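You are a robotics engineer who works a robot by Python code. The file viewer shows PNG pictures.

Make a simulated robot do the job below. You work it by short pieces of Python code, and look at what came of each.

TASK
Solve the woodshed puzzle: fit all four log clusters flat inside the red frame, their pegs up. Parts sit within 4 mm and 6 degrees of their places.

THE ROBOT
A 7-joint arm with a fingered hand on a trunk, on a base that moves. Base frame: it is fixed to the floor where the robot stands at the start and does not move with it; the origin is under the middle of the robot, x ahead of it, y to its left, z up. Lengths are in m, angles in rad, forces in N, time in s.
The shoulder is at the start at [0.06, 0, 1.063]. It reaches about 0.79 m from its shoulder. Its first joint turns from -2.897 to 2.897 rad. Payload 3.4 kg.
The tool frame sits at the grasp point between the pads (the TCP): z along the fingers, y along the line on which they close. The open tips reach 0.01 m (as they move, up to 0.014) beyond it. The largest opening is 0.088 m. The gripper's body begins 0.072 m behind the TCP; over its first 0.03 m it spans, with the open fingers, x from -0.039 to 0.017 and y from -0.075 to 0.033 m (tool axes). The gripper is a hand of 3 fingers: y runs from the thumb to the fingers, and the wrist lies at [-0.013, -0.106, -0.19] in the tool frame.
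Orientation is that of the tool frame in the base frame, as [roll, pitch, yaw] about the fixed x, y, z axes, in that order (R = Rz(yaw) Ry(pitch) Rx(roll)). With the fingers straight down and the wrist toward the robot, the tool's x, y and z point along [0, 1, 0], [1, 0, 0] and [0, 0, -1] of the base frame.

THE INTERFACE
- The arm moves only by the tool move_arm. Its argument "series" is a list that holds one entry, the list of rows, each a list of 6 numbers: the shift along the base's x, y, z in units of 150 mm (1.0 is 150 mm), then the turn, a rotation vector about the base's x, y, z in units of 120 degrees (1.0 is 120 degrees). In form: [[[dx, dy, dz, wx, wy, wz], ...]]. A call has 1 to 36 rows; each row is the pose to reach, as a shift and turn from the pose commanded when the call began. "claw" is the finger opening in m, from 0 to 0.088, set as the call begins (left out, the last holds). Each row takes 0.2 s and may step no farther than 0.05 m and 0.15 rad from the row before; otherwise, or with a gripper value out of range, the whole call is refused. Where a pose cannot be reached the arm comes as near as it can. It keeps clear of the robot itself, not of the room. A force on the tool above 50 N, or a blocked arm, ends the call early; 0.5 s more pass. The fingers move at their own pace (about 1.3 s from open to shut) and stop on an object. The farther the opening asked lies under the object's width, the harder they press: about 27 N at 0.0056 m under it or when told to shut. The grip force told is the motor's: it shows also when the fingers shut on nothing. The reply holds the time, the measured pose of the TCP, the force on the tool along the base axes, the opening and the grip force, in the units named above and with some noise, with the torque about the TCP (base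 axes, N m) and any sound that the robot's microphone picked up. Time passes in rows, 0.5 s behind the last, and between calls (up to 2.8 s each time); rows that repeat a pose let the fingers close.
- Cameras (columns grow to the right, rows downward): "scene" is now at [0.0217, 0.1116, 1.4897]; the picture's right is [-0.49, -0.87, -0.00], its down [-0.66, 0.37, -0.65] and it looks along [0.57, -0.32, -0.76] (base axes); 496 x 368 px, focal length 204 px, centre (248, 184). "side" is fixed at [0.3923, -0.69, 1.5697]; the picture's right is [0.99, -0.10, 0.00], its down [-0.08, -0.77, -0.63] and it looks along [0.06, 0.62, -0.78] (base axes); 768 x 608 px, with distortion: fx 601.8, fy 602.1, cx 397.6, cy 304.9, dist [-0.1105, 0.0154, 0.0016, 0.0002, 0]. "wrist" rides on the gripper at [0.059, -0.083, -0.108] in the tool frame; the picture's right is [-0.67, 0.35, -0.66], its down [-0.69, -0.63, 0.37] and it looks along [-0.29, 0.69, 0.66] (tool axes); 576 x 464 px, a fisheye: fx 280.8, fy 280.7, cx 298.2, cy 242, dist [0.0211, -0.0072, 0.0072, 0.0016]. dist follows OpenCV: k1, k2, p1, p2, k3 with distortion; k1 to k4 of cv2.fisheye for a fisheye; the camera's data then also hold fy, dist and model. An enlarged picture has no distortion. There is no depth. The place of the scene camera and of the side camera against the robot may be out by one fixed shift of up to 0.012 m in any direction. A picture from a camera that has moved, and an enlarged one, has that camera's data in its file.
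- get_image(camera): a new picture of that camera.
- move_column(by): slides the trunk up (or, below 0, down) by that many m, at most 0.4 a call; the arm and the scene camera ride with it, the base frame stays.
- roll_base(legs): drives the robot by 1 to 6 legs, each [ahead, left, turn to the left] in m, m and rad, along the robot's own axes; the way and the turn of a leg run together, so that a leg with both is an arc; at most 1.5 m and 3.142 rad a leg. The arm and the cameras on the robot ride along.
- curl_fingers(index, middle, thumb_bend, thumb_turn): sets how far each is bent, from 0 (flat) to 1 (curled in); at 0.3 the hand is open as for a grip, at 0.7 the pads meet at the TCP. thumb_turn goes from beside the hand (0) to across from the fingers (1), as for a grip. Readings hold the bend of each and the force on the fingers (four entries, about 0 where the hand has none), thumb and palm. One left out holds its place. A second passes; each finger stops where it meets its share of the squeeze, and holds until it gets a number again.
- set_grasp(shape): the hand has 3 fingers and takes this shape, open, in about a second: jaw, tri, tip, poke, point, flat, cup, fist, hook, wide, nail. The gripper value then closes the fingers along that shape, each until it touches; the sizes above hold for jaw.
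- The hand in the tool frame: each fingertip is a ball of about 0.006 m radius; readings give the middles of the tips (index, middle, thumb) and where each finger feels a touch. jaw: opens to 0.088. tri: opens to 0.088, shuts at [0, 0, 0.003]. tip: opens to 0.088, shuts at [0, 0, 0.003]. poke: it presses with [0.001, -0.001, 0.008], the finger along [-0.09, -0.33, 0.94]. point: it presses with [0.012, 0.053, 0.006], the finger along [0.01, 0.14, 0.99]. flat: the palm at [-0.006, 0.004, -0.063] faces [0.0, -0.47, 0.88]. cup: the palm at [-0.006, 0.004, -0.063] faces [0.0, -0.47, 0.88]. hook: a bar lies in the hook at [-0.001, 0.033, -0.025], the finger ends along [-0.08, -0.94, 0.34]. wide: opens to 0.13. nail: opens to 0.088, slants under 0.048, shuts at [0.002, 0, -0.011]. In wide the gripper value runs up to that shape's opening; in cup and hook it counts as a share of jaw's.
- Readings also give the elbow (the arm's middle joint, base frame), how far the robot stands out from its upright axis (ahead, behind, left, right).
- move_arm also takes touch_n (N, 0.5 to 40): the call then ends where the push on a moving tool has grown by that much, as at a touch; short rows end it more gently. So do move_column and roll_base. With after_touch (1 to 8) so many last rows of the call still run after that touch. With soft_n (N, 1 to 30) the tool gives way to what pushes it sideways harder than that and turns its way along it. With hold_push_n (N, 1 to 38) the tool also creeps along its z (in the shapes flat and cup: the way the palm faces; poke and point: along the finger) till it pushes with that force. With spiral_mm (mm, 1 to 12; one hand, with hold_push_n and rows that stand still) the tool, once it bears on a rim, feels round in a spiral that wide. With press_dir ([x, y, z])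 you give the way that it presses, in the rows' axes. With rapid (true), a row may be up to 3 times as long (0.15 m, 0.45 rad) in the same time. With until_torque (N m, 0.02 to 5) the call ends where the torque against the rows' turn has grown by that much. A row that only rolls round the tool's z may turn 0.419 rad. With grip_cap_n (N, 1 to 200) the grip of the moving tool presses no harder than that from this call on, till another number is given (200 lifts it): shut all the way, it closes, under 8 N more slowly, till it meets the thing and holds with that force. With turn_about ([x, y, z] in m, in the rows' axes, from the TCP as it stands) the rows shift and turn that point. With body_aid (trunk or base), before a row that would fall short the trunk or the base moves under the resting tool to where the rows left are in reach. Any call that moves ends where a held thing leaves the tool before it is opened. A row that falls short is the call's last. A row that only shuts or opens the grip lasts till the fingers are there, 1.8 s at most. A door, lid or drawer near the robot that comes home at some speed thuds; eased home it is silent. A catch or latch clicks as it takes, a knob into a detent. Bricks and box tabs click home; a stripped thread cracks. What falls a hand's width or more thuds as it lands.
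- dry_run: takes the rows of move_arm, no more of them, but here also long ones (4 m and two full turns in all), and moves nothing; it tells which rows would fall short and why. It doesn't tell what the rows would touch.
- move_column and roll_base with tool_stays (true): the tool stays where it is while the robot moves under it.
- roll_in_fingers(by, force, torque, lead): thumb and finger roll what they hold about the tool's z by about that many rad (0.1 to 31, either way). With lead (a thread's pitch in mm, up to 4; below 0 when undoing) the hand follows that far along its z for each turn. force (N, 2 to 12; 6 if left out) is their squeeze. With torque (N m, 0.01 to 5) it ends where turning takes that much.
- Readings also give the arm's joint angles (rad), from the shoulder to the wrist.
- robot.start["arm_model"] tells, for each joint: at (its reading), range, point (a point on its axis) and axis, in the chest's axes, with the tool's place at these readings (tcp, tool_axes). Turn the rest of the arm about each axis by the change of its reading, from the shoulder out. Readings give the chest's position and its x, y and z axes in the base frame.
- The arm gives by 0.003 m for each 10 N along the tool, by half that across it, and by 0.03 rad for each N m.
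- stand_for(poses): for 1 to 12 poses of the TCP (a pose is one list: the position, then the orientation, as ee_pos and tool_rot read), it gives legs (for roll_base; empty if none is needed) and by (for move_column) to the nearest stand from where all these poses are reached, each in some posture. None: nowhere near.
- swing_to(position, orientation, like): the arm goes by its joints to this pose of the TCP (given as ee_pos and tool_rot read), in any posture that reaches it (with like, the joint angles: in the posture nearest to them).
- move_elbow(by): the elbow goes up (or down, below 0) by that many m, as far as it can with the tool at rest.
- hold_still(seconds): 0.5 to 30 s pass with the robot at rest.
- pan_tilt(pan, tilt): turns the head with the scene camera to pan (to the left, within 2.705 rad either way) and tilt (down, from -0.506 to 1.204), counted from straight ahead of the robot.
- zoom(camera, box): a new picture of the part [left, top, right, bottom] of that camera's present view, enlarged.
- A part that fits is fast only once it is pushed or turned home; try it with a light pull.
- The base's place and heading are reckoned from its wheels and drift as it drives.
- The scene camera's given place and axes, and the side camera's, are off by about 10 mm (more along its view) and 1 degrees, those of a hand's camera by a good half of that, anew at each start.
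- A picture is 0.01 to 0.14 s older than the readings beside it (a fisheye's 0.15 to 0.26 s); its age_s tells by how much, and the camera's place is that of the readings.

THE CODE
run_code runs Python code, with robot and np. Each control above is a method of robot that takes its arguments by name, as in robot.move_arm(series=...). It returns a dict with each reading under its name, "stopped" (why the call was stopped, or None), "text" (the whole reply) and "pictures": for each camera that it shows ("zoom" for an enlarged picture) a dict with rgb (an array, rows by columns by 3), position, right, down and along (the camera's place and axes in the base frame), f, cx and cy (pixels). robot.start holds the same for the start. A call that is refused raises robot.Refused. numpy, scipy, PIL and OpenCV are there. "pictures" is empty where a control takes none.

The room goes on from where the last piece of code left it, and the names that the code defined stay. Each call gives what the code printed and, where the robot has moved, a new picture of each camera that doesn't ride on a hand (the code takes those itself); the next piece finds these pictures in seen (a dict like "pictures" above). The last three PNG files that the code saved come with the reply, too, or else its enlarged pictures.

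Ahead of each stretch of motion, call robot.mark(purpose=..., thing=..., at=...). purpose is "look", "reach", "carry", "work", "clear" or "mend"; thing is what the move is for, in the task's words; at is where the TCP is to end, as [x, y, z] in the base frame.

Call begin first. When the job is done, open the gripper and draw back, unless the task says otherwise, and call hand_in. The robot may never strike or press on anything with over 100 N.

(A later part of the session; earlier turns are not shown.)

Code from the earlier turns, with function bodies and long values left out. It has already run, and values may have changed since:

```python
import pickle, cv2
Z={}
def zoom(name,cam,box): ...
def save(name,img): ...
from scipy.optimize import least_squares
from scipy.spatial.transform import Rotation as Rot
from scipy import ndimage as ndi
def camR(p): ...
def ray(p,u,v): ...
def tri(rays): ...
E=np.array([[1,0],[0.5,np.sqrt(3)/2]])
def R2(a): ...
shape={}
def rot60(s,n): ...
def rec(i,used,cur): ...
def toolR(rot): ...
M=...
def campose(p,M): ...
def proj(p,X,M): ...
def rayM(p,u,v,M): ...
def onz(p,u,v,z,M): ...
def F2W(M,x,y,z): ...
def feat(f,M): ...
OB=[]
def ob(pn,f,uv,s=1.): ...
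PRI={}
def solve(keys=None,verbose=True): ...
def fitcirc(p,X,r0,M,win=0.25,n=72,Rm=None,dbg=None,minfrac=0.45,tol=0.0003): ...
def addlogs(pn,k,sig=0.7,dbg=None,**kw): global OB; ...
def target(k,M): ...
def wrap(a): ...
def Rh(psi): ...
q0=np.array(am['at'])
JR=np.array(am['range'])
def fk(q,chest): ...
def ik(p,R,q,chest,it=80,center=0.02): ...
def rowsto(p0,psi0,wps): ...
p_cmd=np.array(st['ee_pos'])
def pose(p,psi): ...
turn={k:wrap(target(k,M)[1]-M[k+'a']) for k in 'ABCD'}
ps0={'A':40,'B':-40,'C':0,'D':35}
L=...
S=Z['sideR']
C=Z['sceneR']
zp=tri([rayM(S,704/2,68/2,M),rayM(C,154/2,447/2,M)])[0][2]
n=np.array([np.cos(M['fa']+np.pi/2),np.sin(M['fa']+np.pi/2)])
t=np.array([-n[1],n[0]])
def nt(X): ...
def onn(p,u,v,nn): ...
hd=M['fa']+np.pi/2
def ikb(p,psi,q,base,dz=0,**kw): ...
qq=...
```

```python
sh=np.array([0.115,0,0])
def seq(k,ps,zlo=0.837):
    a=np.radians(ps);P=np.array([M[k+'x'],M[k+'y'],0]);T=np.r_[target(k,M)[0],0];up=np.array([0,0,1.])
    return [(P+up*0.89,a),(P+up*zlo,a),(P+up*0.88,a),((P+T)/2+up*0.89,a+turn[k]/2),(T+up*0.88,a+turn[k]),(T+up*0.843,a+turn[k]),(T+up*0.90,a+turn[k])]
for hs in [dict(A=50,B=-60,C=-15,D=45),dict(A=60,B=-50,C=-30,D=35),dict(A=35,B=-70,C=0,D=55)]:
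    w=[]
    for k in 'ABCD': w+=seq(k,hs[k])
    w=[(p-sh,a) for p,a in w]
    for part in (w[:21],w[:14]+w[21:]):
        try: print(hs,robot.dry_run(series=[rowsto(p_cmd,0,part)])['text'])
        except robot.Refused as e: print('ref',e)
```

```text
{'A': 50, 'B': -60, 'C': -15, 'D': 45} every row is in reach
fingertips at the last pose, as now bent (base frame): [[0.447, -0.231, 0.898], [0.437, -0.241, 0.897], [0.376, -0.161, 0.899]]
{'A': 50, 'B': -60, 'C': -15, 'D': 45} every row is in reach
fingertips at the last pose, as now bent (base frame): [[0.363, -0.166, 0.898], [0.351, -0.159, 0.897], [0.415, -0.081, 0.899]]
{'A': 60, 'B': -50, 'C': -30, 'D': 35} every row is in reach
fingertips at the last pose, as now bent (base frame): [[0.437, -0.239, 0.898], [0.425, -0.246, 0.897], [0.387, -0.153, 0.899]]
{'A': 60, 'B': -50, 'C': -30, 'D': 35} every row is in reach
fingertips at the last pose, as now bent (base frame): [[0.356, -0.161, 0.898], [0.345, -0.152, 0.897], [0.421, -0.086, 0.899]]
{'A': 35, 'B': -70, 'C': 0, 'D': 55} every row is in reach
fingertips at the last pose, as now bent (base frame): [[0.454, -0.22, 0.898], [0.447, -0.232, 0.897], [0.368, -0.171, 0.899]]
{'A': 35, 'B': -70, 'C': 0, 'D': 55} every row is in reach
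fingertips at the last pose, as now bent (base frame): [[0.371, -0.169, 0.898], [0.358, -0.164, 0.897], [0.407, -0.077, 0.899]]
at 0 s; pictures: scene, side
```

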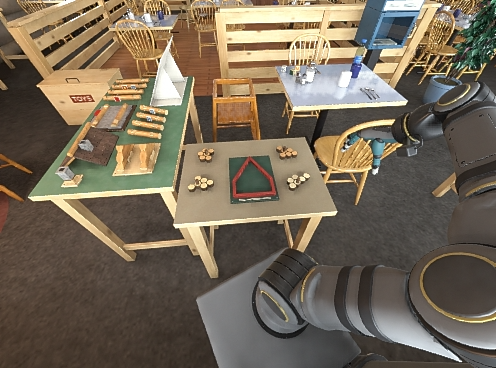

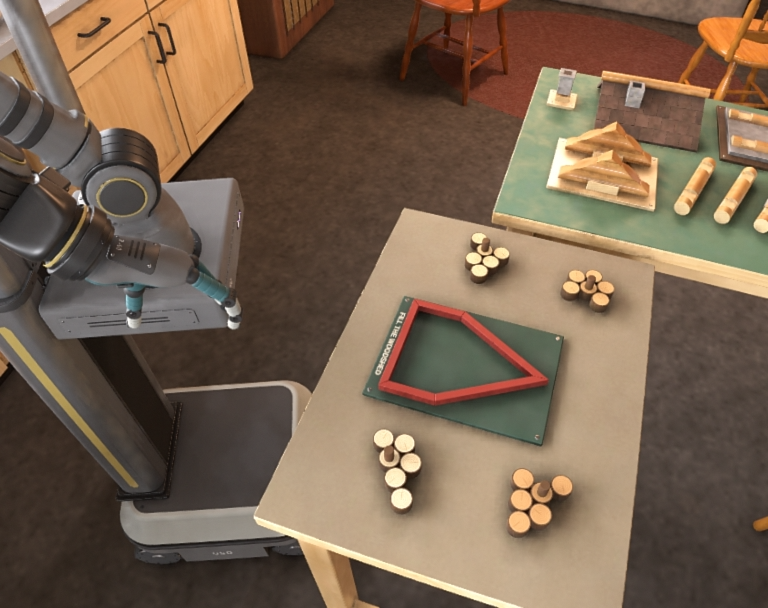

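```python
robot.mark(purpose='reach',thing='log cluster (near right)',at=[0.326,-0.315,1.121])
last=robot.roll_base(legs=[[0.115,0,0]])
print(last['text'])
```

```text
time_s: 2.1
ee_pos: [0.3224, -0.3147, 1.1209]
tool_rot: [3.138, 0.0, 1.567]
force: [0.4, -0.1, 0.4]
torque: [-0.04, -0.04, -0.01]
grip_width: 0.0875
gripper_force: 0.0
shape: jaw
bend: [0.3, 0.3, 0.3, 0.97]
finger forces: [0.0, 0.0, 0.0, 0.0, 0.0, 0.0]
fingertips: [[0.005, 0.0492, 0.0024], [-0.0095, 0.0504, 0.0028], [-0.0003, -0.0502, 0.0012]]
joint angles: [-0.232, -0.557, -1.264, 1.789, 0.031, 1.196, -1.08]
elbow: [0.0558, -0.0608, 1.2907]
trunk travel left (down, up): [-0.536, 0.054]
robot x, y, heading: [0.1132, -0.0021, -0.003]
stands out: [0.273, 0.251, 0.238, 0.375]
chest position: [0.1116, 0.0016, 1.0628]
chest axes: [[1.0, -0.0022, 0.0019], [0.0022, 1.0, 0.0], [-0.0019, 0.0, 1.0]]
head pan, tilt: [-0.51, 0.86]
at 2 s; pictures: scene, side
```

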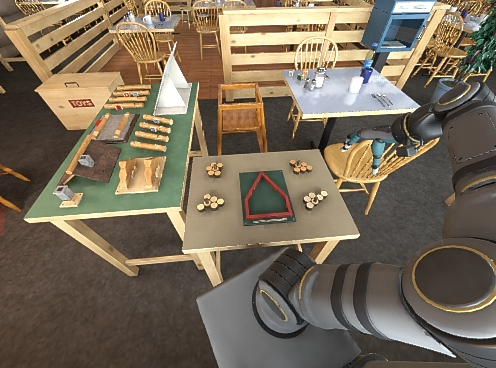

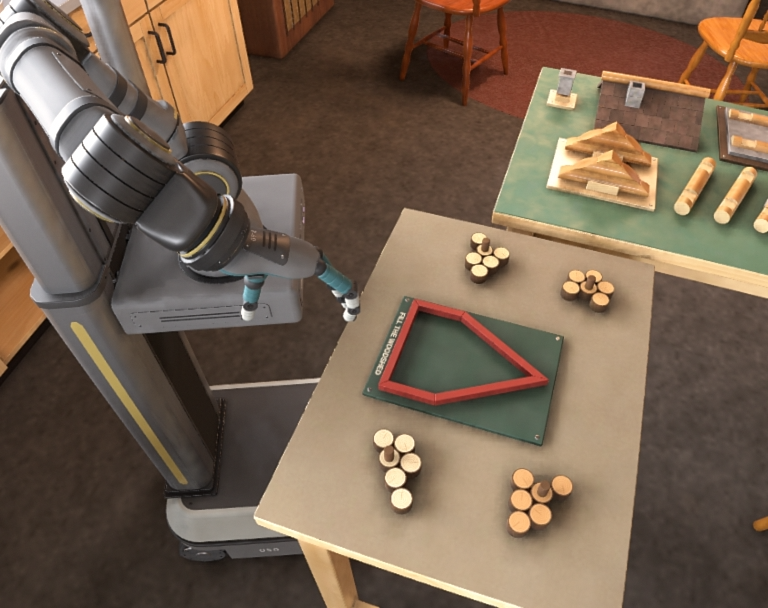

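```python
def rawproj(p,X,M):
    o,R=campose(p,M);q=(np.atleast_2d(X)-o)@R
    K=np.array([[p['f'],0,p['cx']],[0,p.get('fy',p['f']),p['cy']],[0,0,1.]])
    if p.get('model')=='fisheye':
        r=np.hypot(q[:,0],q[:,1]);th=np.arctan2(r,q[:,2]);k=p['dist'];td=th*(1+k[0]*th**2+k[1]*th**4+k[2]*th**6+k[3]*th**8)
        return np.c_[K[0,0]*td*q[:,0]/r+K[0,2],K[1,1]*td*q[:,1]/r+K[1,2]]
    return cv2.projectPoints(q,np.zeros(3),np.zeros(3),K,np.array(p.get('dist',np.zeros(5)),float))[0][:,0]
RAW={};SH={}
def newshot(s,sp=0.0005,sr=0.002):
    for c in ['side','scene','wrist']:
        r=robot.get_image(camera=c);p=r['pictures'][c];p['cam']=c;p['shot']=s;RAW[c]=p
    SH[s]=dict(last=last,raw=dict(RAW));global cur;cur=s
    for c in ['scene','wrist']:
        for i in range(6): M[c+s+str(i)]=0.;PRI[c+s+str(i)]=(0,sp if i<3 else sr)
def zoomat(name,cam,Xs,pad=0.02):
    p=RAW[cam];Xs=np.atleast_2d(Xs)
    pts=np.vstack([Xs+np.array(d)*pad for d in [(1,0,0),(-1,0,0),(0,1,0),(0,-1,0),(0,0,0.5),(0,0,-0.5)]])
    uv=rawproj(p,pts,M);h,w=p['rgb'].shape[:2]
    lo=np.maximum(uv.min(0),0);hi=np.minimum(uv.max(0),[w,h])
    if (hi-lo).min()<10: print('not in view',name);return None
    q=zoom(name,cam,[int(lo[0]),int(lo[1]),int(hi[0]),int(hi[1])]);q['cam']=cam;q['shot']=cur;return q
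def logsof(k): return np.array([feat(('log',k,i),M) for i in range(6)])
for c in ['scene','wrist']:
    for i in range(6): M[c+'s0'+str(i)]=0.;PRI[c+'s0'+str(i)]=(0,[0.002,0.002,0.0007,0.002,0.002,0.004][i])
newshot('s1')
for k in 'ABCD':
    for c in ['scene','wrist']:
        if zoomat(c+k+'1',c,logsof(k)) is not None: print(Z[c+k+'1']['position'],Z[c+k+'1']['along']);addlogs(c+k+'1',k)
print(robot.get_image(camera='wrist')['text'])
save('m1.png',RAW['wrist']['rgb'])
```

```text
[0.1353 0.1118 1.4898] [ 0.57   -0.3189 -0.7572]
sceneA1 A [(0, 13.2, 1.0, [0.3, 0.6]), (1, 13.22, 1.0, [0.3, 0.5]), (2, 13.22, 0.81, [0.3, 0.6]), (3, 13.2, 0.93, [0.3, 0.6]), (4, 13.2, 0.83, [0.3, 0.5]), (5, 13.19, 1.0, [0.3, 0.5])]
[ 0.2397 -0.2557  1.2302] [ 0.6954 -0.2874 -0.6586]
wristA1 A [(0, 13.28, 1.0, [-1.9, 0.4]), (1, 13.3, 1.0, [-1.7, 0.3]), (2, 13.28, 0.82, [-1.9, 0.2]), (3, 13.29, 0.93, [-1.7, 0.1]), (4, 13.29, 1.0, [-1.8, 0.1]), (5, 13.29, 1.0, [-1.8, -0.0])]
[0.1353 0.1118 1.4898] [ 0.57   -0.3189 -0.7572]
sceneB1 B [(0, 13.24, 0.99, [0.5, 0.5]), (1, 13.19, 1.0, [0.5, 0.5]), (2, 13.21, 0.81, [0.5, 0.5]), (3, 13.23, 0.99, [0.5, 0.4]), (4, 13.19, 0.97, [0.5, 0.5]), (5, 13.19, 1.0, [0.4, 0.5])]
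[ 0.2397 -0.2557  1.2302] [ 0.6954 -0.2874 -0.6586]
wristB1 B [(0, 13.31, 1.0, [-0.7, -0.2]), (1, 13.31, 0.85, [-0.2, -0.4]), (2, 13.33, 0.82, [-0.5, -0.4]), (3, 13.31, 1.0, [-0.8, -0.4]), (4, 13.32, 1.0, [-0.6, -0.5]), (5, 13.32, 1.0, [-0.8, -0.5])]
[0.1353 0.1118 1.4898] [ 0.57   -0.3189 -0.7572]
sceneC1 C [(0, 13.23, 1.0, [0.4, 0.7]), (1, 13.22, 0.82, [0.4, 0.7]), (2, 13.23, 0.82, [0.5, 0.7]), (3, 13.21, 1.0, [0.4, 0.6]), (4, 13.21, 1.0, [0.4, 0.6]), (5, 13.23, 1.0, [0.4, 0.6])]
[ 0.2397 -0.2557  1.2302] [ 0.6954 -0.2874 -0.6586]
wristC1 C [(0, 13.33, 1.0, [-0.3, 1.9]), (1, 13.32, 0.82, [-0.3, 1.8]), (2, 13.34, 1.0, [-0.0, 1.8]), (3, 13.32, 1.0, [-0.5, 1.6]), (4, 13.34, 1.0, [-0.3, 1.6]), (5, 13.32, 1.0, [-0.5, 1.5])]
[0.1353 0.1118 1.4898] [ 0.57   -0.3189 -0.7572]
sceneD1 D [(0, 13.27, 0.96, [0.7, 0.5]), (1, 13.22, 1.0, [0.7, 0.5]), (2, 13.27, 1.0, [0.6, 0.4]), (3, 13.23, 0.82, [0.6, 0.5]), (4, 13.22, 0.78, [0.7, 0.4]), (5, 13.22, 1.0, [0.6, 0.4])]
[ 0.2397 -0.2557  1.2302] [ 0.6954 -0.2874 -0.6586]
wristD1 D [(0, 13.38, 1.0, [1.3, 1.6]), (1, 13.38, 0.78, [1.7, 1.6]), (2, 13.38, 1.0, [1.1, 1.4]), (3, 13.37, 0.82, [1.4, 1.5]), (4, 13.4, 0.67, [1.8, 1.5]), (5, 13.39, 1.0, [1.6, 1.3])]
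taken
at 2 s; pictures: m1.png
```

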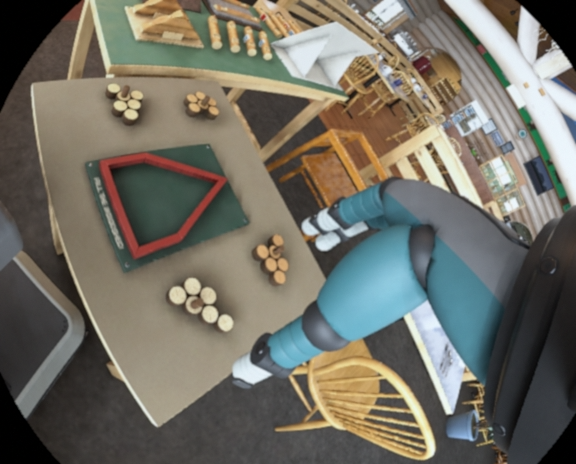

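```python
r=solve()
from scipy.interpolate import CubicSpline, PchipInterpolator
cmd=dict(p=np.array(last['ee_pos']),R=toolR(last['tool_rot']),psi=0.)
LOG=[]
def brief(r):
    print('stopped',r['stopped'],'| pos',r['ee_pos'],'rot',r['tool_rot'],'F',r['force'],'T',r['torque'],'w',r['grip_width'],'gf',r['gripper_force'],'\n q',r['joint angles'],'tips',r['fingertips'],'ff',r['finger forces'],'chest',r['chest position'],'elbow',r['elbow'])
    extra=[l for l in r['text'].split('\n') if l.split(':')[0] not in('time_s','ee_pos','tool_rot','force','torque','grip_width','gripper_force','shape','bend','finger forces','fingertips','joint angles','elbow','trunk travel left (down, up)','robot x, y, heading','stands out','chest position','chest axes','head pan, tilt')]
    if extra: print(extra)
def plan(wps,vmax=0.035,wmax=0.135,nmin=2,Rend=None):
    """wps: list of (pos,psi); smooth path with eased ends. Returns rows, end pose."""
    W=np.array([np.r_[cmd['p'],cmd['psi']]]+[np.r_[p,a] for p,a in wps])
    dl=np.maximum(np.linalg.norm(np.diff(W[:,:3],axis=0),axis=1)/vmax,np.abs(np.diff(W[:,3]))/wmax)+1e-6
    s=np.r_[0,np.cumsum(dl)];f=PchipInterpolator(s,W)
    ss=np.linspace(0,s[-1],600);D=f(ss)
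    c=np.r_[0,np.cumsum(np.maximum(np.linalg.norm(np.diff(D[:,:3],axis=0),axis=1)/vmax,np.abs(np.diff(D[:,3]))/wmax)+1e-9)]
    N=max(nmin,int(np.ceil(c[-1]+(2 if c[-1]>2 else 0.5))))
    v=np.minimum(1,np.minimum(np.arange(N)+1,N-np.arange(N))/2.6);u=np.cumsum(v)/v.sum()*c[-1]
    Q=f(np.interp(u,c,ss));Rend=Rh(W[-1,3]) if Rend is None else Rend
    e0=Rot.from_matrix(cmd['R']@Rh(cmd['psi']).T).as_rotvec();e0=Rh(cmd['psi']).T@e0
    e1=Rh(W[-1,3]).T@Rot.from_matrix(Rend@Rh(W[-1,3]).T).as_rotvec()
    rows=[];prev=np.zeros(3)
    for q,uu in zip(Q,u/c[-1]):
        R=Rh(q[3])@Rot.from_rotvec(e0*(1-uu)+e1*uu).as_matrix();w=Rot.from_matrix(R@cmd['R'].T).as_rotvec()
        rows.append([*map(float,(q[:3]-cmd['p'])/0.15),*map(float,w/np.radians(120))])
    return rows,dict(p=W[-1,:3].copy(),R=Rend,psi=W[-1,3])
def go(wps,dry=False,hold=0,vmax=0.035,wmax=0.135,nmin=2,Rend=None,**kw):
    global last
    rows,end=plan(wps,vmax,wmax,nmin,Rend);rows+=[rows[-1]]*hold
    if dry: print(len(rows),robot.dry_run(series=[rows])['text']);return
    last=robot.move_arm(series=[rows],**kw);brief(last);LOG.append((end,last))
    if last['stopped']: cmd.update(p=np.array(last['ee_pos']),R=toolR(last['tool_rot']),psi=end['psi'])
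    else: cmd.update(end)
    print('meas-cmd mm',(np.array(last['ee_pos'])-end['p'])*1000,'deg',np.degrees(Rot.from_matrix(toolR(last['tool_rot'])@end['R'].T).as_rotvec()))
PEG_T=np.array([-0.002,0.001,0])
def graspxy(k,psi): return np.array([M[k+'x'],M[k+'y']])-(Rh(psi)@PEG_T)[:2]
a=np.radians(45);g=np.r_[graspxy('A',a),M['zt']+0.065]
print(g)
robot.mark(purpose='reach',thing='log cluster (near right)',at=g.tolist())
go([(np.r_[g[:2]+[-0.012,0.003],g[2]+0.07],a*0.9),(g,a)],claw=0.042)
```

```text
rms 0.37874247860527666
d=0.0298(0.2), zt=0.8234(2.7), hp=0.0230(0.4), fx=0.4437(2.4), fy=-0.1479(2.1), fa=-1.9835(5.9), w=0.0748(0.6), he=0.0710(0.6), ha=0.2002(1.7), t=0.0113(0.2), zf=0.8248(2.7), zb=0.8120(2.8), zs=0.8118(2.8), sx=0.0903(0.8), sy0=-0.0245(0.3), sy1=0.2253(1.9), Ax=0.4049(1.9), Ay=-0.3371(1.5), Aa=0.7073(6.0), Bx=0.5985(3.4), By=-0.4055(2.6), Ba=0.2324(6.1), Cx=0.6032(4.1), Cy=0.0372(3.7), Ca=0.6834(6.0), Dx=0.7612(5.0), Dy=-0.0650(3.8), Da=0.9643(6.2), side0=-0.0054(2.9), side1=-0.0019(1.4), side2=-0.0029(5.0), side3=0.0109(1.0), side4=-0.0092(3.8), side5=-0.0059(4.6), scene0=-0.0007(3.5), scene1=0.0181(1.9), scene2=-0.0038(4.1), scene3=-0.0071(1.7), scene4=-0.0041(4.2), scene5=-0.0028(4.7), wrist0=0.0015(1.1), wrist1=0.0026(1.2), wrist2=0.0035(1.2), wrist3=-0.0031(4.1), wrist4=0.0039(2.7), wrist5=-0.0036(4.1)
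[ 0.4028 -0.3364  0.8884]
stopped None | pos [0.4061, -0.334, 0.8896] rot [-3.138, 0.004, 2.358] F [-0.7, -0.1, -0.4] T [0.02, -0.02, -0.02] w 0.0413 gf 0.1 
 q [-1.154, -1.098, -1.951, 1.599, -0.384, 1.164, -1.625] tips [[0.0051, 0.0272, 0.0029], [-0.0092, 0.0278, 0.0028], [0.0006, -0.0275, 0.0017]] ff [0.0, 0.0, 0.0, 0.0, 0.0, 0.0] chest [0.1148, -0.0006, 1.0631] elbow [0.1053, -0.2285, 1.1714]
["joints allow a turn about the tool's z of: [1.571, -1.92]"]
meas-cmd mm [3.3314 2.4195 1.1826] deg [-0.3076 -0.0168  0.103 ]
at 5 s; pictures: scene, side
```

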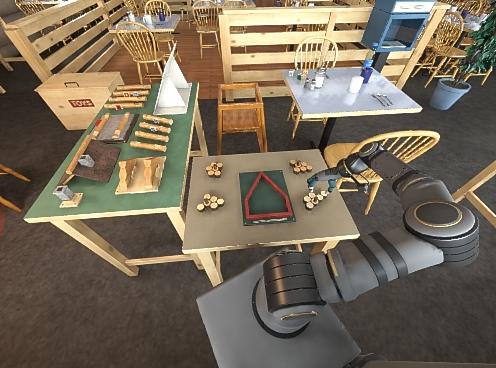

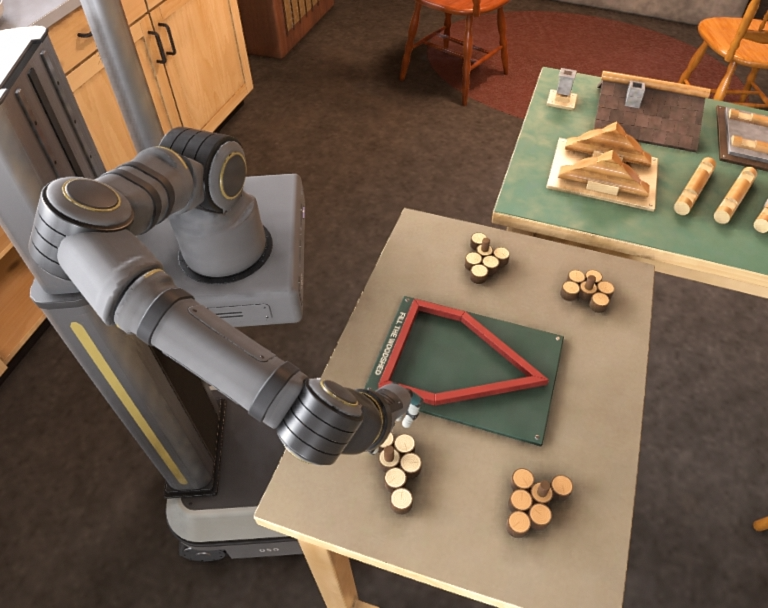

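```python
newshot('s2')
for k in 'ABCD':
    if k!='A':
        if zoomat('wrist'+k+'2','wrist',logsof(k)) is not None: print(Z['wrist'+k+'2']['position'],Z['wrist'+k+'2']['along'])
zoomat('wristA2','wrist',np.vstack([logsof('A'),last['ee_pos']]))
zoomat('sceneA2','scene',np.vstack([logsof('A'),last['ee_pos']]),0.03)
zoomat('sideA2','side',np.vstack([logsof('A'),last['ee_pos']]),0.03)
def tipsW(r): return np.array(r['ee_pos'])+np.array(r['fingertips'])@toolR(r['tool_rot']).T
def overlay(pn,pts=(),circ=(),sc=1.5):
    p=Z[pn];im=cv2.resize(p['rgb'],None,fx=sc,fy=sc,interpolation=cv2.INTER_CUBIC)
    th=np.linspace(0,2*np.pi,60)
    for X,r,col in circ:
        uv=proj(p,X+np.c_[np.cos(th),np.sin(th),0*th]*r,M)*sc-0.5
        cv2.polylines(im,[np.round(uv*16).astype(np.int32)],True,col,1,cv2.LINE_AA,4)
    for X,r in pts:
        uv=proj(p,X,M)[0]*sc-0.5;o,R=campose(p,M);rr=r*p['f']/((X-o)@R[:,2])*sc
        cv2.circle(im,tuple(np.round(uv*16).astype(int).tolist()),int(rr*16),(255,0,255),1,cv2.LINE_AA,4)
    return im
def hcat(ims):
    h=max(i.shape[0] for i in ims);return np.hstack([np.pad(i,((0,h-i.shape[0]),(0,0),(0,0))) for i in ims])
cc=[(X,0.0131,(0,0,255)) for X in logsof('A')]+[(feat(('peg','A'),M),0.007,(0,255,0))]
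tp_=[(X,0.006) for X in tipsW(last)]
save('m1.png',RAW['wrist']['rgb']);save('m2.png',overlay('wristA2',tp_,cc,2));save('m3.png',hcat([overlay('sceneA2',tp_,cc,1.6),overlay('sideA2',tp_,cc,1)]))
```

```text
[ 0.305  -0.351   0.9975] [ 0.6939  0.2861 -0.6609]
[ 0.305  -0.351   0.9975] [ 0.6939  0.2861 -0.6609]
[ 0.305  -0.351   0.9975] [ 0.6939  0.2861 -0.6609]
at 5 s; pictures: m1.png, m2.png, m3.png
```

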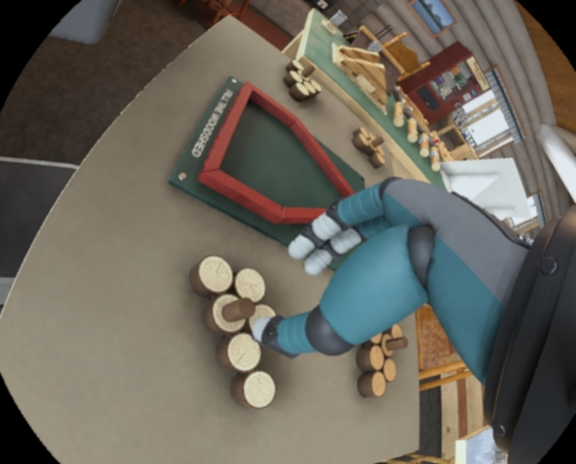

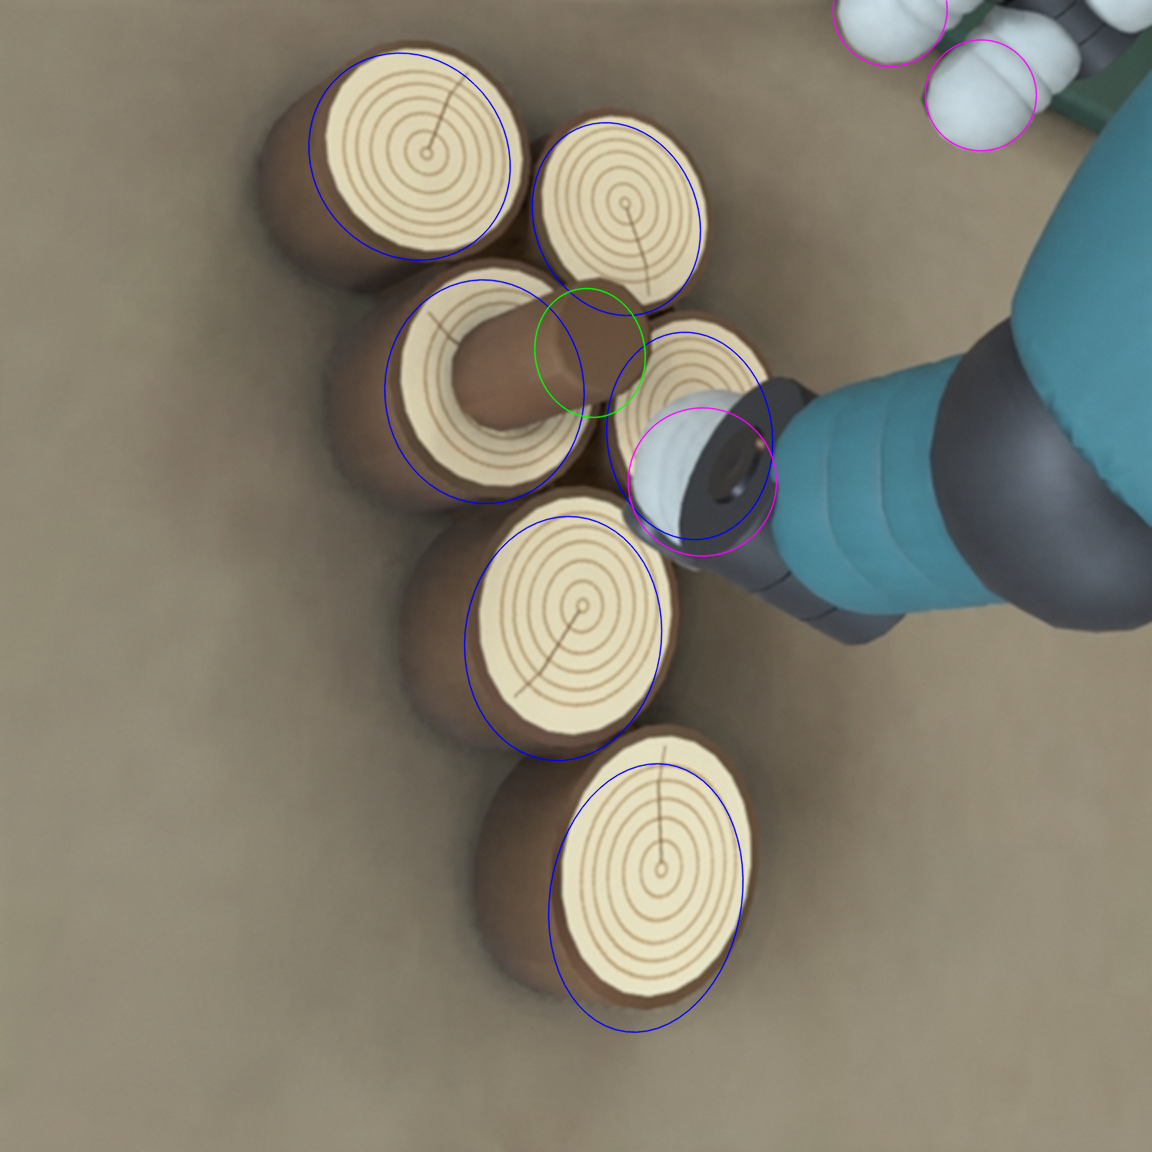

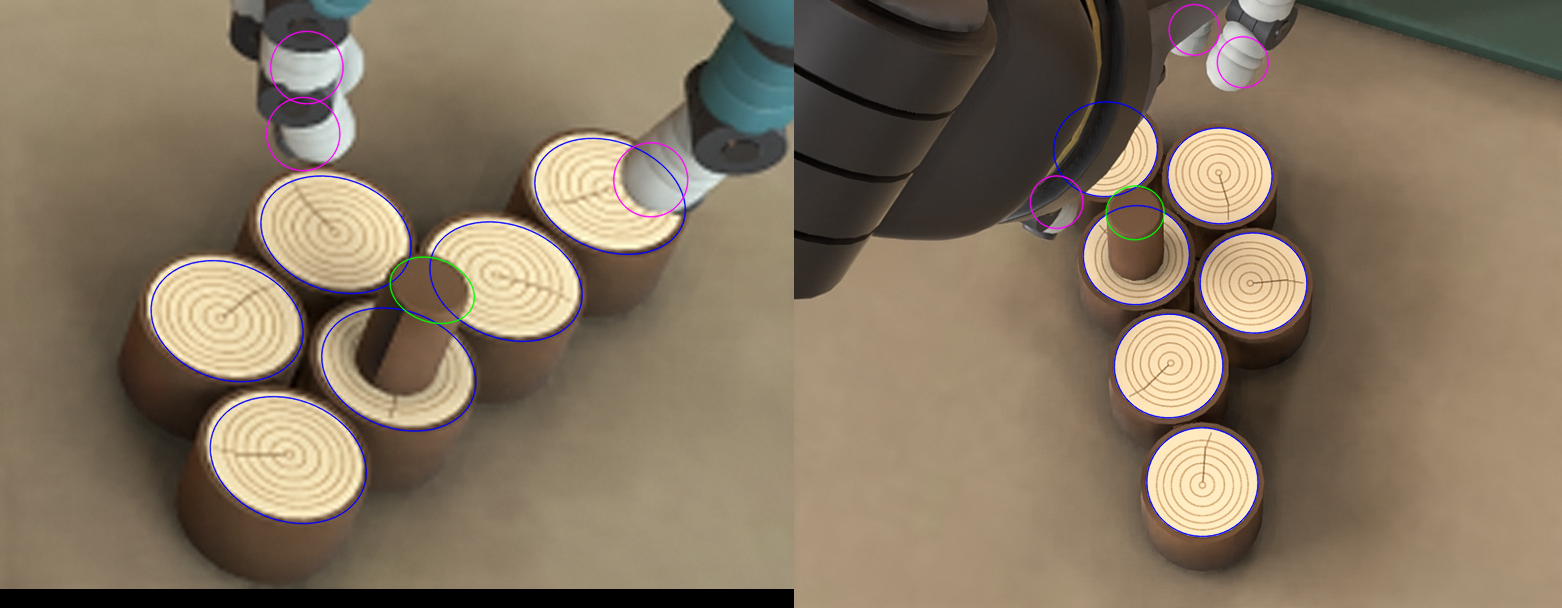

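```python
_feat0=feat
def feat(f,M):
    if f[0]=='edge':
        _,kind,i,s=f;return _feat0((kind,i),M)*(1-s)+_feat0((kind,(i+1)%5),M)*s
    if f[0]=='hlog':
        k=f[1];s=np.r_[shape[k[0]][f[2]]@E*M['d'],0]
        return np.array([M[k+'x'],M[k+'y'],M[k+'z']])+Rot.from_rotvec([M[k+'rx'],M[k+'ry'],0]).apply(np.r_[R2(M[k+'a'])@s[:2],0])
    return _feat0(f,M)
def solve(keys=None,verbose=True,pics=None,show=None):
    keys=keys or list(M)
    obs=[o for o in OB if pics is None or o[0] in pics]
    pn_=sorted({o[0] for o in obs});fs=[];fi={};idx=[]
    for o in obs:
        key=repr(o[1])
        if key not in fi: fi[key]=len(fs);fs.append(o[1])
        idx.append(fi[key])
    idx=np.array(idx);pi=np.array([pn_.index(o[0]) for o in obs]);UV=np.array([o[2] for o in obs])
    Wm=np.array([(np.eye(2) if len(o)<5 else np.array([o[4],[0,0]]))/o[3] for o in obs])
    F_=np.array([Z[p]['f'] for p in pn_])[pi];C_=np.array([[Z[p]['cx'],Z[p]['cy']] for p in pn_])[pi]
    cache={}
    geo=[k for k in M if not k.startswith(('side','scene','wrist'))]
    grp={}
    for p in pn_: grp[p]=(Z[p]['cam'],Z[p].get('shot') if Z[p]['cam']!='side' else '')
    def res(x):
        m=dict(M);m.update(zip(keys,x))
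        gk=tuple(m[k] for k in geo)
        if gk not in cache: cache[gk]=np.array([feat(f,m) for f in fs])
        X=cache[gk][idx];cp={}
        for p in pn_:
            if grp[p] not in cp: cp[grp[p]]=campose(Z[p],m)
        O=np.array([cp[grp[p]][0] for p in pn_])[pi];R=np.array([cp[grp[p]][1] for p in pn_])[pi]
        q=np.einsum('ni,nij->nj',X-O,R);e=q[:,:2]/q[:,2:]*F_[:,None]+C_-UV
        return np.r_[np.einsum('nij,nj->ni',Wm,e).ravel(),[(m[k]-a)/b for k,(a,b) in PRI.items() if k in keys]]
    o=least_squares(res,[M[k] for k in keys],x_scale=0.001,loss='soft_l1',f_scale=2,max_nfev=25)
    M.update(zip(keys,o.x));r=res(o.x)
    sd=np.sqrt(np.diag(np.linalg.pinv(o.jac.T@o.jac)))
    if verbose:
        print('rms',np.sqrt(np.mean(r**2)));print(', '.join(f'{k}={M[k]:.4f}({s*1000:.1f})' for k,s in zip(keys,sd) if (not k[:6] in('wrists','scenes')) or (show and show in k)))
        bad=[(ob_[0],ob_[1] if ob_[1][0]!='pt' else 'pt',np.round(r[2*i:2*i+2]*ob_[3],1).tolist()) for i,ob_ in enumerate(obs) if np.hypot(*r[2*i:2*i+2])>3]
        print(len(bad),'outliers',bad[:12])
    return r
def addedges(pn,win=0.003,n=6,sig=0.8,dbg=None,skip=()):
    global OB
    OB=[o for o in OB if not(o[0]==pn and o[1][0]=='edge')]
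    p=Z[pn];im=p['rgb'].astype(float);red=(im[...,0]-im[...,1]);rat=red/(im[...,0]+im[...,1]+10);o,R=campose(p,M);cen=F2W(M,0,0.07,M['zf']);out=[]
    for i in range(5):
        for kind in('in','out'):
            a,b=feat((kind,i),M),feat((kind,(i+1)%5),M);d=(b-a)/np.linalg.norm(b-a);nn=np.array([-d[1],d[0],0])
            if nn@(a-cen)<0: nn=-nn
            if kind=='in': nn=-nn
            kk=kind+'b' if nn@(o-a)>0 else kind
            if (kk,i) in skip: continue
            for s in np.linspace(0.18,0.82,n):
                f=('edge',kk,i,float(s));X=feat(f,M)
                if (X-o)@R[:,2]<0.03: continue
                u0,u1,u2=proj(p,np.array([X,X+d*0.001,X+nn*0.001]),M);tn=(u1-u0)/np.linalg.norm(u1-u0);nv=np.array([-tn[1],tn[0]])
                if nv@(u2-u0)<0: nv=-nv
                pxm=p['f']/((X-o)@R[:,2]);w=win*pxm;ts=np.arange(-w,w,0.25)
                P=u0+ts[:,None,None]*nv+np.linspace(-2,2,5)[None,:,None]*tn
                if P.min()<1 or P[...,0].max()>im.shape[1]-1 or P[...,1].max()>im.shape[0]-1: continue
                smp=lambda A: ndi.map_coordinates(A,[P[...,1]-0.5,P[...,0]-0.5],order=1).mean(1)
                I=smp(red);Q=smp(rat);G=-ndi.gaussian_filter1d(I,4,order=1);j=G.argmax();m=max(10,int(0.0006*pxm*4))
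                if j<m or j>=len(ts)-m: continue
                if not(Q[j-m]>0.25 and Q[j+m]<0.0 and smp(im[...,2]-im[...,1])[j+m]<2): continue
                uv=u0+ts[j]*nv;OB.append((pn,f,uv,sig*(2 if kk.endswith('b') else 1)*max(1,pxm*0.0002),nv));out.append((kk,i,ts[j]/pxm*1000))
                if dbg is not None: cv2.circle(dbg,(int(uv[0]),int(uv[1])),2,(255,255,0),-1)
    g={}
    for kk,i,e in out: g.setdefault((kk,i),[]).append(e)
    print(pn,{f'{k[0]}{k[1]}':(len(v),round(float(np.mean(v)),2)) for k,v in g.items()})
FR=lambda: np.array([feat(('out',i),M) for i in range(5)])
zoomat('wristF2','wrist',FR(),0.01);zoomat('sceneF2','scene',FR(),0.01)
addlogs('wristA2','A',sig=0.8,win=0.35);addlogs('sceneA2','A');addlogs('wristB2','B',win=0.35)
T=tipsW(last)
ob('sceneA2',('pt',T[0]),np.array([317,127])/1.6,4);ob('sceneA2',('pt',T[2]),np.array([660,174])/1.6,4)
ob('sideA2',('pt',T[1]),(1231-794,65),4)
ob('wristA2',('pt',T[0]),np.array([892,9])/2,2);ob('wristA2',('pt',T[1]),np.array([980,96])/2,2)
r=solve(verbose=False)
dbg=Z['wristF2']['rgb'].copy()
for pn in ['sideF','sideF1','sideF3','sideF4','sideF5','sceneF','wristF','sceneF2']: addedges(pn)
addedges('wristF2',dbg=dbg)
for k in 'CD': addlogs('wrist'+k+'2',k,sig=1.5)
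addlogs('wristA2','A',sig=0.8)
r=solve(show='s2')
save('m1.png',dbg)
```

```text
wristA2 A [(0, 12.91, 1.0, [2.0, 0.8]), (1, 12.93, 0.88, [1.5, 1.0]), (2, 12.91, 0.79, [2.0, 1.4]), (4, 12.93, 0.92, [2.0, 2.0]), (5, 12.95, 1.0, [2.0, 2.6])]
sceneA2 A [(0, 13.14, 0.99, [1.1, -0.1]), (1, 13.16, 1.0, [1.1, -0.1]), (2, 13.17, 0.81, [1.1, -0.1]), (3, 13.15, 0.93, [1.1, -0.1]), (4, 13.14, 0.82, [1.1, -0.2]), (5, 13.16, 0.79, [1.0, -0.2])]
wristB2 B [(1, 12.99, 0.6, [-1.6, 2.7]), (2, 12.96, 0.82, [-1.0, 2.9]), (3, 12.96, 1.0, [-0.5, 3.0]), (4, 12.97, 1.0, [-0.7, 3.3]), (5, 12.96, 1.0, [-0.2, 3.4])]
sideF {'inb0': (5, 0.18), 'inb1': (6, 0.05), 'out1': (6, 0.27), 'in2': (6, -0.21), 'outb2': (6, 0.66), 'in3': (5, -0.22), 'outb3': (6, 0.58), 'inb4': (5, -0.06), 'out4': (6, 0.55)}
sideF1 {'inb0': (5, 0.03), 'inb1': (1, 0.03), 'inb4': (3, -0.14), 'out4': (4, 0.55)}
sideF3 {'inb1': (6, -0.02), 'out1': (3, 0.31), 'in2': (4, -0.2), 'outb2': (4, 0.54)}
sideF4 {'in2': (4, -0.19), 'outb2': (4, 0.57), 'in3': (4, -0.21), 'outb3': (6, 0.5), 'inb4': (3, -0.06), 'out4': (2, 0.49)}
sideF5 {'in3': (4, -0.16), 'outb3': (6, 0.45), 'inb4': (3, -0.07), 'out4': (4, 0.47)}
sceneF {'inb0': (5, 0.01), 'out0': (6, 0.62), 'inb1': (6, 0.11), 'out1': (6, 0.26), 'inb2': (6, -0.2), 'out2': (6, 0.53), 'inb3': (6, -0.21), 'out3': (6, 0.75), 'in4': (6, -0.21), 'outb4': (6, 0.6)}
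wristF {'inb0': (6, 0.12), 'inb1': (6, 0.18), 'out1': (6, 0.37), 'inb2': (6, -0.11), 'out2': (6, 0.8), 'in3': (6, -0.05), 'outb3': (6, 0.58), 'in4': (5, -0.06), 'outb4': (6, 0.54)}
sceneF2 {'in0': (5, 0.11), 'outb0': (6, 0.33), 'inb1': (6, 0.18), 'out1': (6, 0.15), 'inb2': (6, -0.15), 'out2': (6, 0.46), 'inb3': (6, -0.29), 'out3': (6, 0.71), 'in4': (6, -0.24), 'outb4': (5, 0.51)}
wristF2 {'inb0': (6, 1.75), 'inb1': (5, 1.3), 'out1': (4, -0.74), 'in2': (3, -0.67), 'outb2': (1, 1.03), 'in3': (6, -0.68), 'outb3': (6, 1.09), 'outb4': (6, 0.47)}
wristC2 C [(0, 13.1, 1.0, [-3.3, -5.7]), (1, 13.15, 0.81, [-3.2, -4.9]), (2, 13.1, 1.0, [-3.5, -4.8]), (3, 13.17, 1.0, [-2.7, -4.5]), (4, 13.19, 1.0, [-3.0, -4.3]), (5, 13.18, 1.0, [-2.6, -3.9])]
wristD2 D [(0, 13.14, 0.9, [-4.3, -3.7]), (1, 13.09, 0.6, [-4.7, -3.6]), (2, 13.27, 0.99, [-3.7, -3.1]), (3, 13.25, 0.78, [-4.0, -3.1]), (4, 12.79, 0.61, [-4.0, -3.4]), (5, 13.2, 0.96, [-3.9, -2.6])]
wristA2 A [(0, 13.3, 1.0, [-0.0, -0.1]), (1, 13.31, 0.88, [-0.1, -0.1]), (2, 13.31, 0.81, [0.0, 0.0]), (4, 13.32, 0.92, [0.0, 0.1]), (5, 13.33, 1.0, [0.1, 0.1])]
rms 0.34061991492001065
d=0.0301(0.1), zt=0.8202(0.6), hp=0.0233(0.4), fx=0.4453(0.7), fy=-0.1439(0.6), fa=-1.9784(3.6), w=0.0759(0.2), he=0.0721(0.2), ha=0.2032(0.5), t=0.0117(0.1), zf=0.8216(0.6), zb=0.8085(0.7), zs=0.8086(0.7), sx=0.0915(0.3), sy0=-0.0247(0.2), sy1=0.2284(0.6), Ax=0.4072(0.5), Ay=-0.3358(0.3), Aa=0.7125(3.7), Bx=0.6037(0.9), By=-0.4040(0.8), Ba=0.2375(3.9), Cx=0.6062(1.4), Cy=0.0445(1.2), Ca=0.6887(3.8), Dx=0.7667(1.4), Dy=-0.0582(1.5), Da=0.9696(4.0), side0=-0.0015(1.8), side1=-0.0039(0.8), side2=-0.0100(1.7), side3=0.0107(0.8), side4=-0.0122(2.5), side5=-0.0101(2.8), scene0=-0.0035(2.0), scene1=0.0194(1.1), scene2=-0.0121(1.6), scene3=-0.0073(1.4), scene4=-0.0076(2.7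), scene5=-0.0065(3.0), wrist0=0.0014(0.6), wrist1=0.0025(0.8), wrist2=0.0001(0.8), wrist3=0.0011(2.7), wrist4=0.0021(1.8), wrist5=-0.0055(2.7), scenes20=-0.0001(0.5), scenes21=0.0000(0.5), scenes22=0.0001(0.4), scenes23=0.0002(1.3), scenes24=0.0004(1.3), scenes25=-0.0003(1.4), wrists20=-0.0004(0.5), wrists21=-0.0010(0.6), wrists22=0.0004(0.5), wrists23=0.0027(1.4), wrists24=0.0008(1.4), wrists25=-0.0006(1.4)
0 outliers []
at 5 s; pictures: m1.png
```

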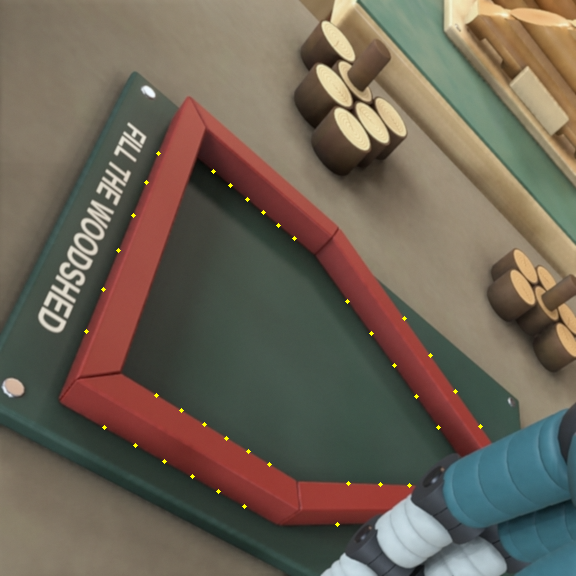

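```python
def truepos(s): return np.array(SH[s]['last']['ee_pos'])+np.array([M['wrist'+s+str(i)] for i in range(3)])
cmd['p']=truepos('s2')
a=cmd['psi'];g=np.r_[graspxy('A',a),M['zt']+0.0155];print(cmd['p'],g)
robot.mark(purpose='reach',thing='log cluster (near right)',at=g.tolist())
go([(np.r_[g[:2],g[2]+0.025],a),(g,a)],claw=0.032,vmax=0.018)
if not last['stopped']:
    last=robot.move_arm(series=[[[0]*6]],claw=0.0,grip_cap_n=18);brief(last)
newshot('s3')
zoomat('wristA3','wrist',logsof('A'));zoomat('sceneA3','scene',logsof('A'),0.03);zoomat('sideA3','side',logsof('A'),0.03)
cc=[(X,0.0132,(0,0,255)) for X in logsof('A')]+[(feat(('peg','A'),M),0.007,(0,255,0))]
tp_=[(X,0.006) for X in tipsW(last)]
save('m2.png',overlay('wristA3',tp_,cc,1.6));save('m3.png',hcat([overlay('sceneA3',tp_,cc,1.6),overlay('sideA3',tp_,cc,1)]))
```

```text
[ 0.4057 -0.335   0.89  ] [ 0.405  -0.3351  0.8357]
stopped None | pos [0.4046, -0.3374, 0.8333] rot [-3.14, 0.002, 2.358] F [0.2, -0.2, -0.1] T [0.01, 0.0, 0.02] w 0.0313 gf 0.0 
 q [-1.201, -1.19, -2.053, 1.576, -0.428, 1.082, -1.681] tips [[0.0049, 0.022, 0.0025], [-0.0085, 0.0223, 0.003], [0.0002, -0.0228, 0.0026]] ff [0.1, 0.0, 0.1, 0.1, 0.0, 0.1] chest [0.1148, -0.0007, 1.0634] elbow [0.1143, -0.2451, 1.1497]
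["joints allow a turn about the tool's z of: [1.571, -1.92]"]
meas-cmd mm [-0.4371 -2.3046 -2.3566] deg [-0.1455 -0.0166  0.1034]
stopped None | pos [0.4044, -0.3374, 0.8332] rot [-3.14, 0.002, 2.358] F [0.1, -0.1, -0.3] T [0.0, 0.01, 0.02] w 0.0 gf 18.2 
 q [-1.201, -1.192, -2.053, 1.576, -0.428, 1.082, -1.681] tips [[0.0064, 0.0011, 0.0026], [-0.008, 0.0011, 0.0034], [-0.0014, -0.0015, 0.0019]] ff [0.0, 0.0, 0.0, 0.0, 0.0, 0.1] chest [0.1148, -0.0007, 1.0634] elbow [0.1132, -0.2431, 1.1432]
['mean force: [-0.02, 0.21, 0.13]', "joints allow a turn about the tool's z of: [1.571, -1.92]"]
at 10 s; pictures: scene, side, m2.png, m3.png
```

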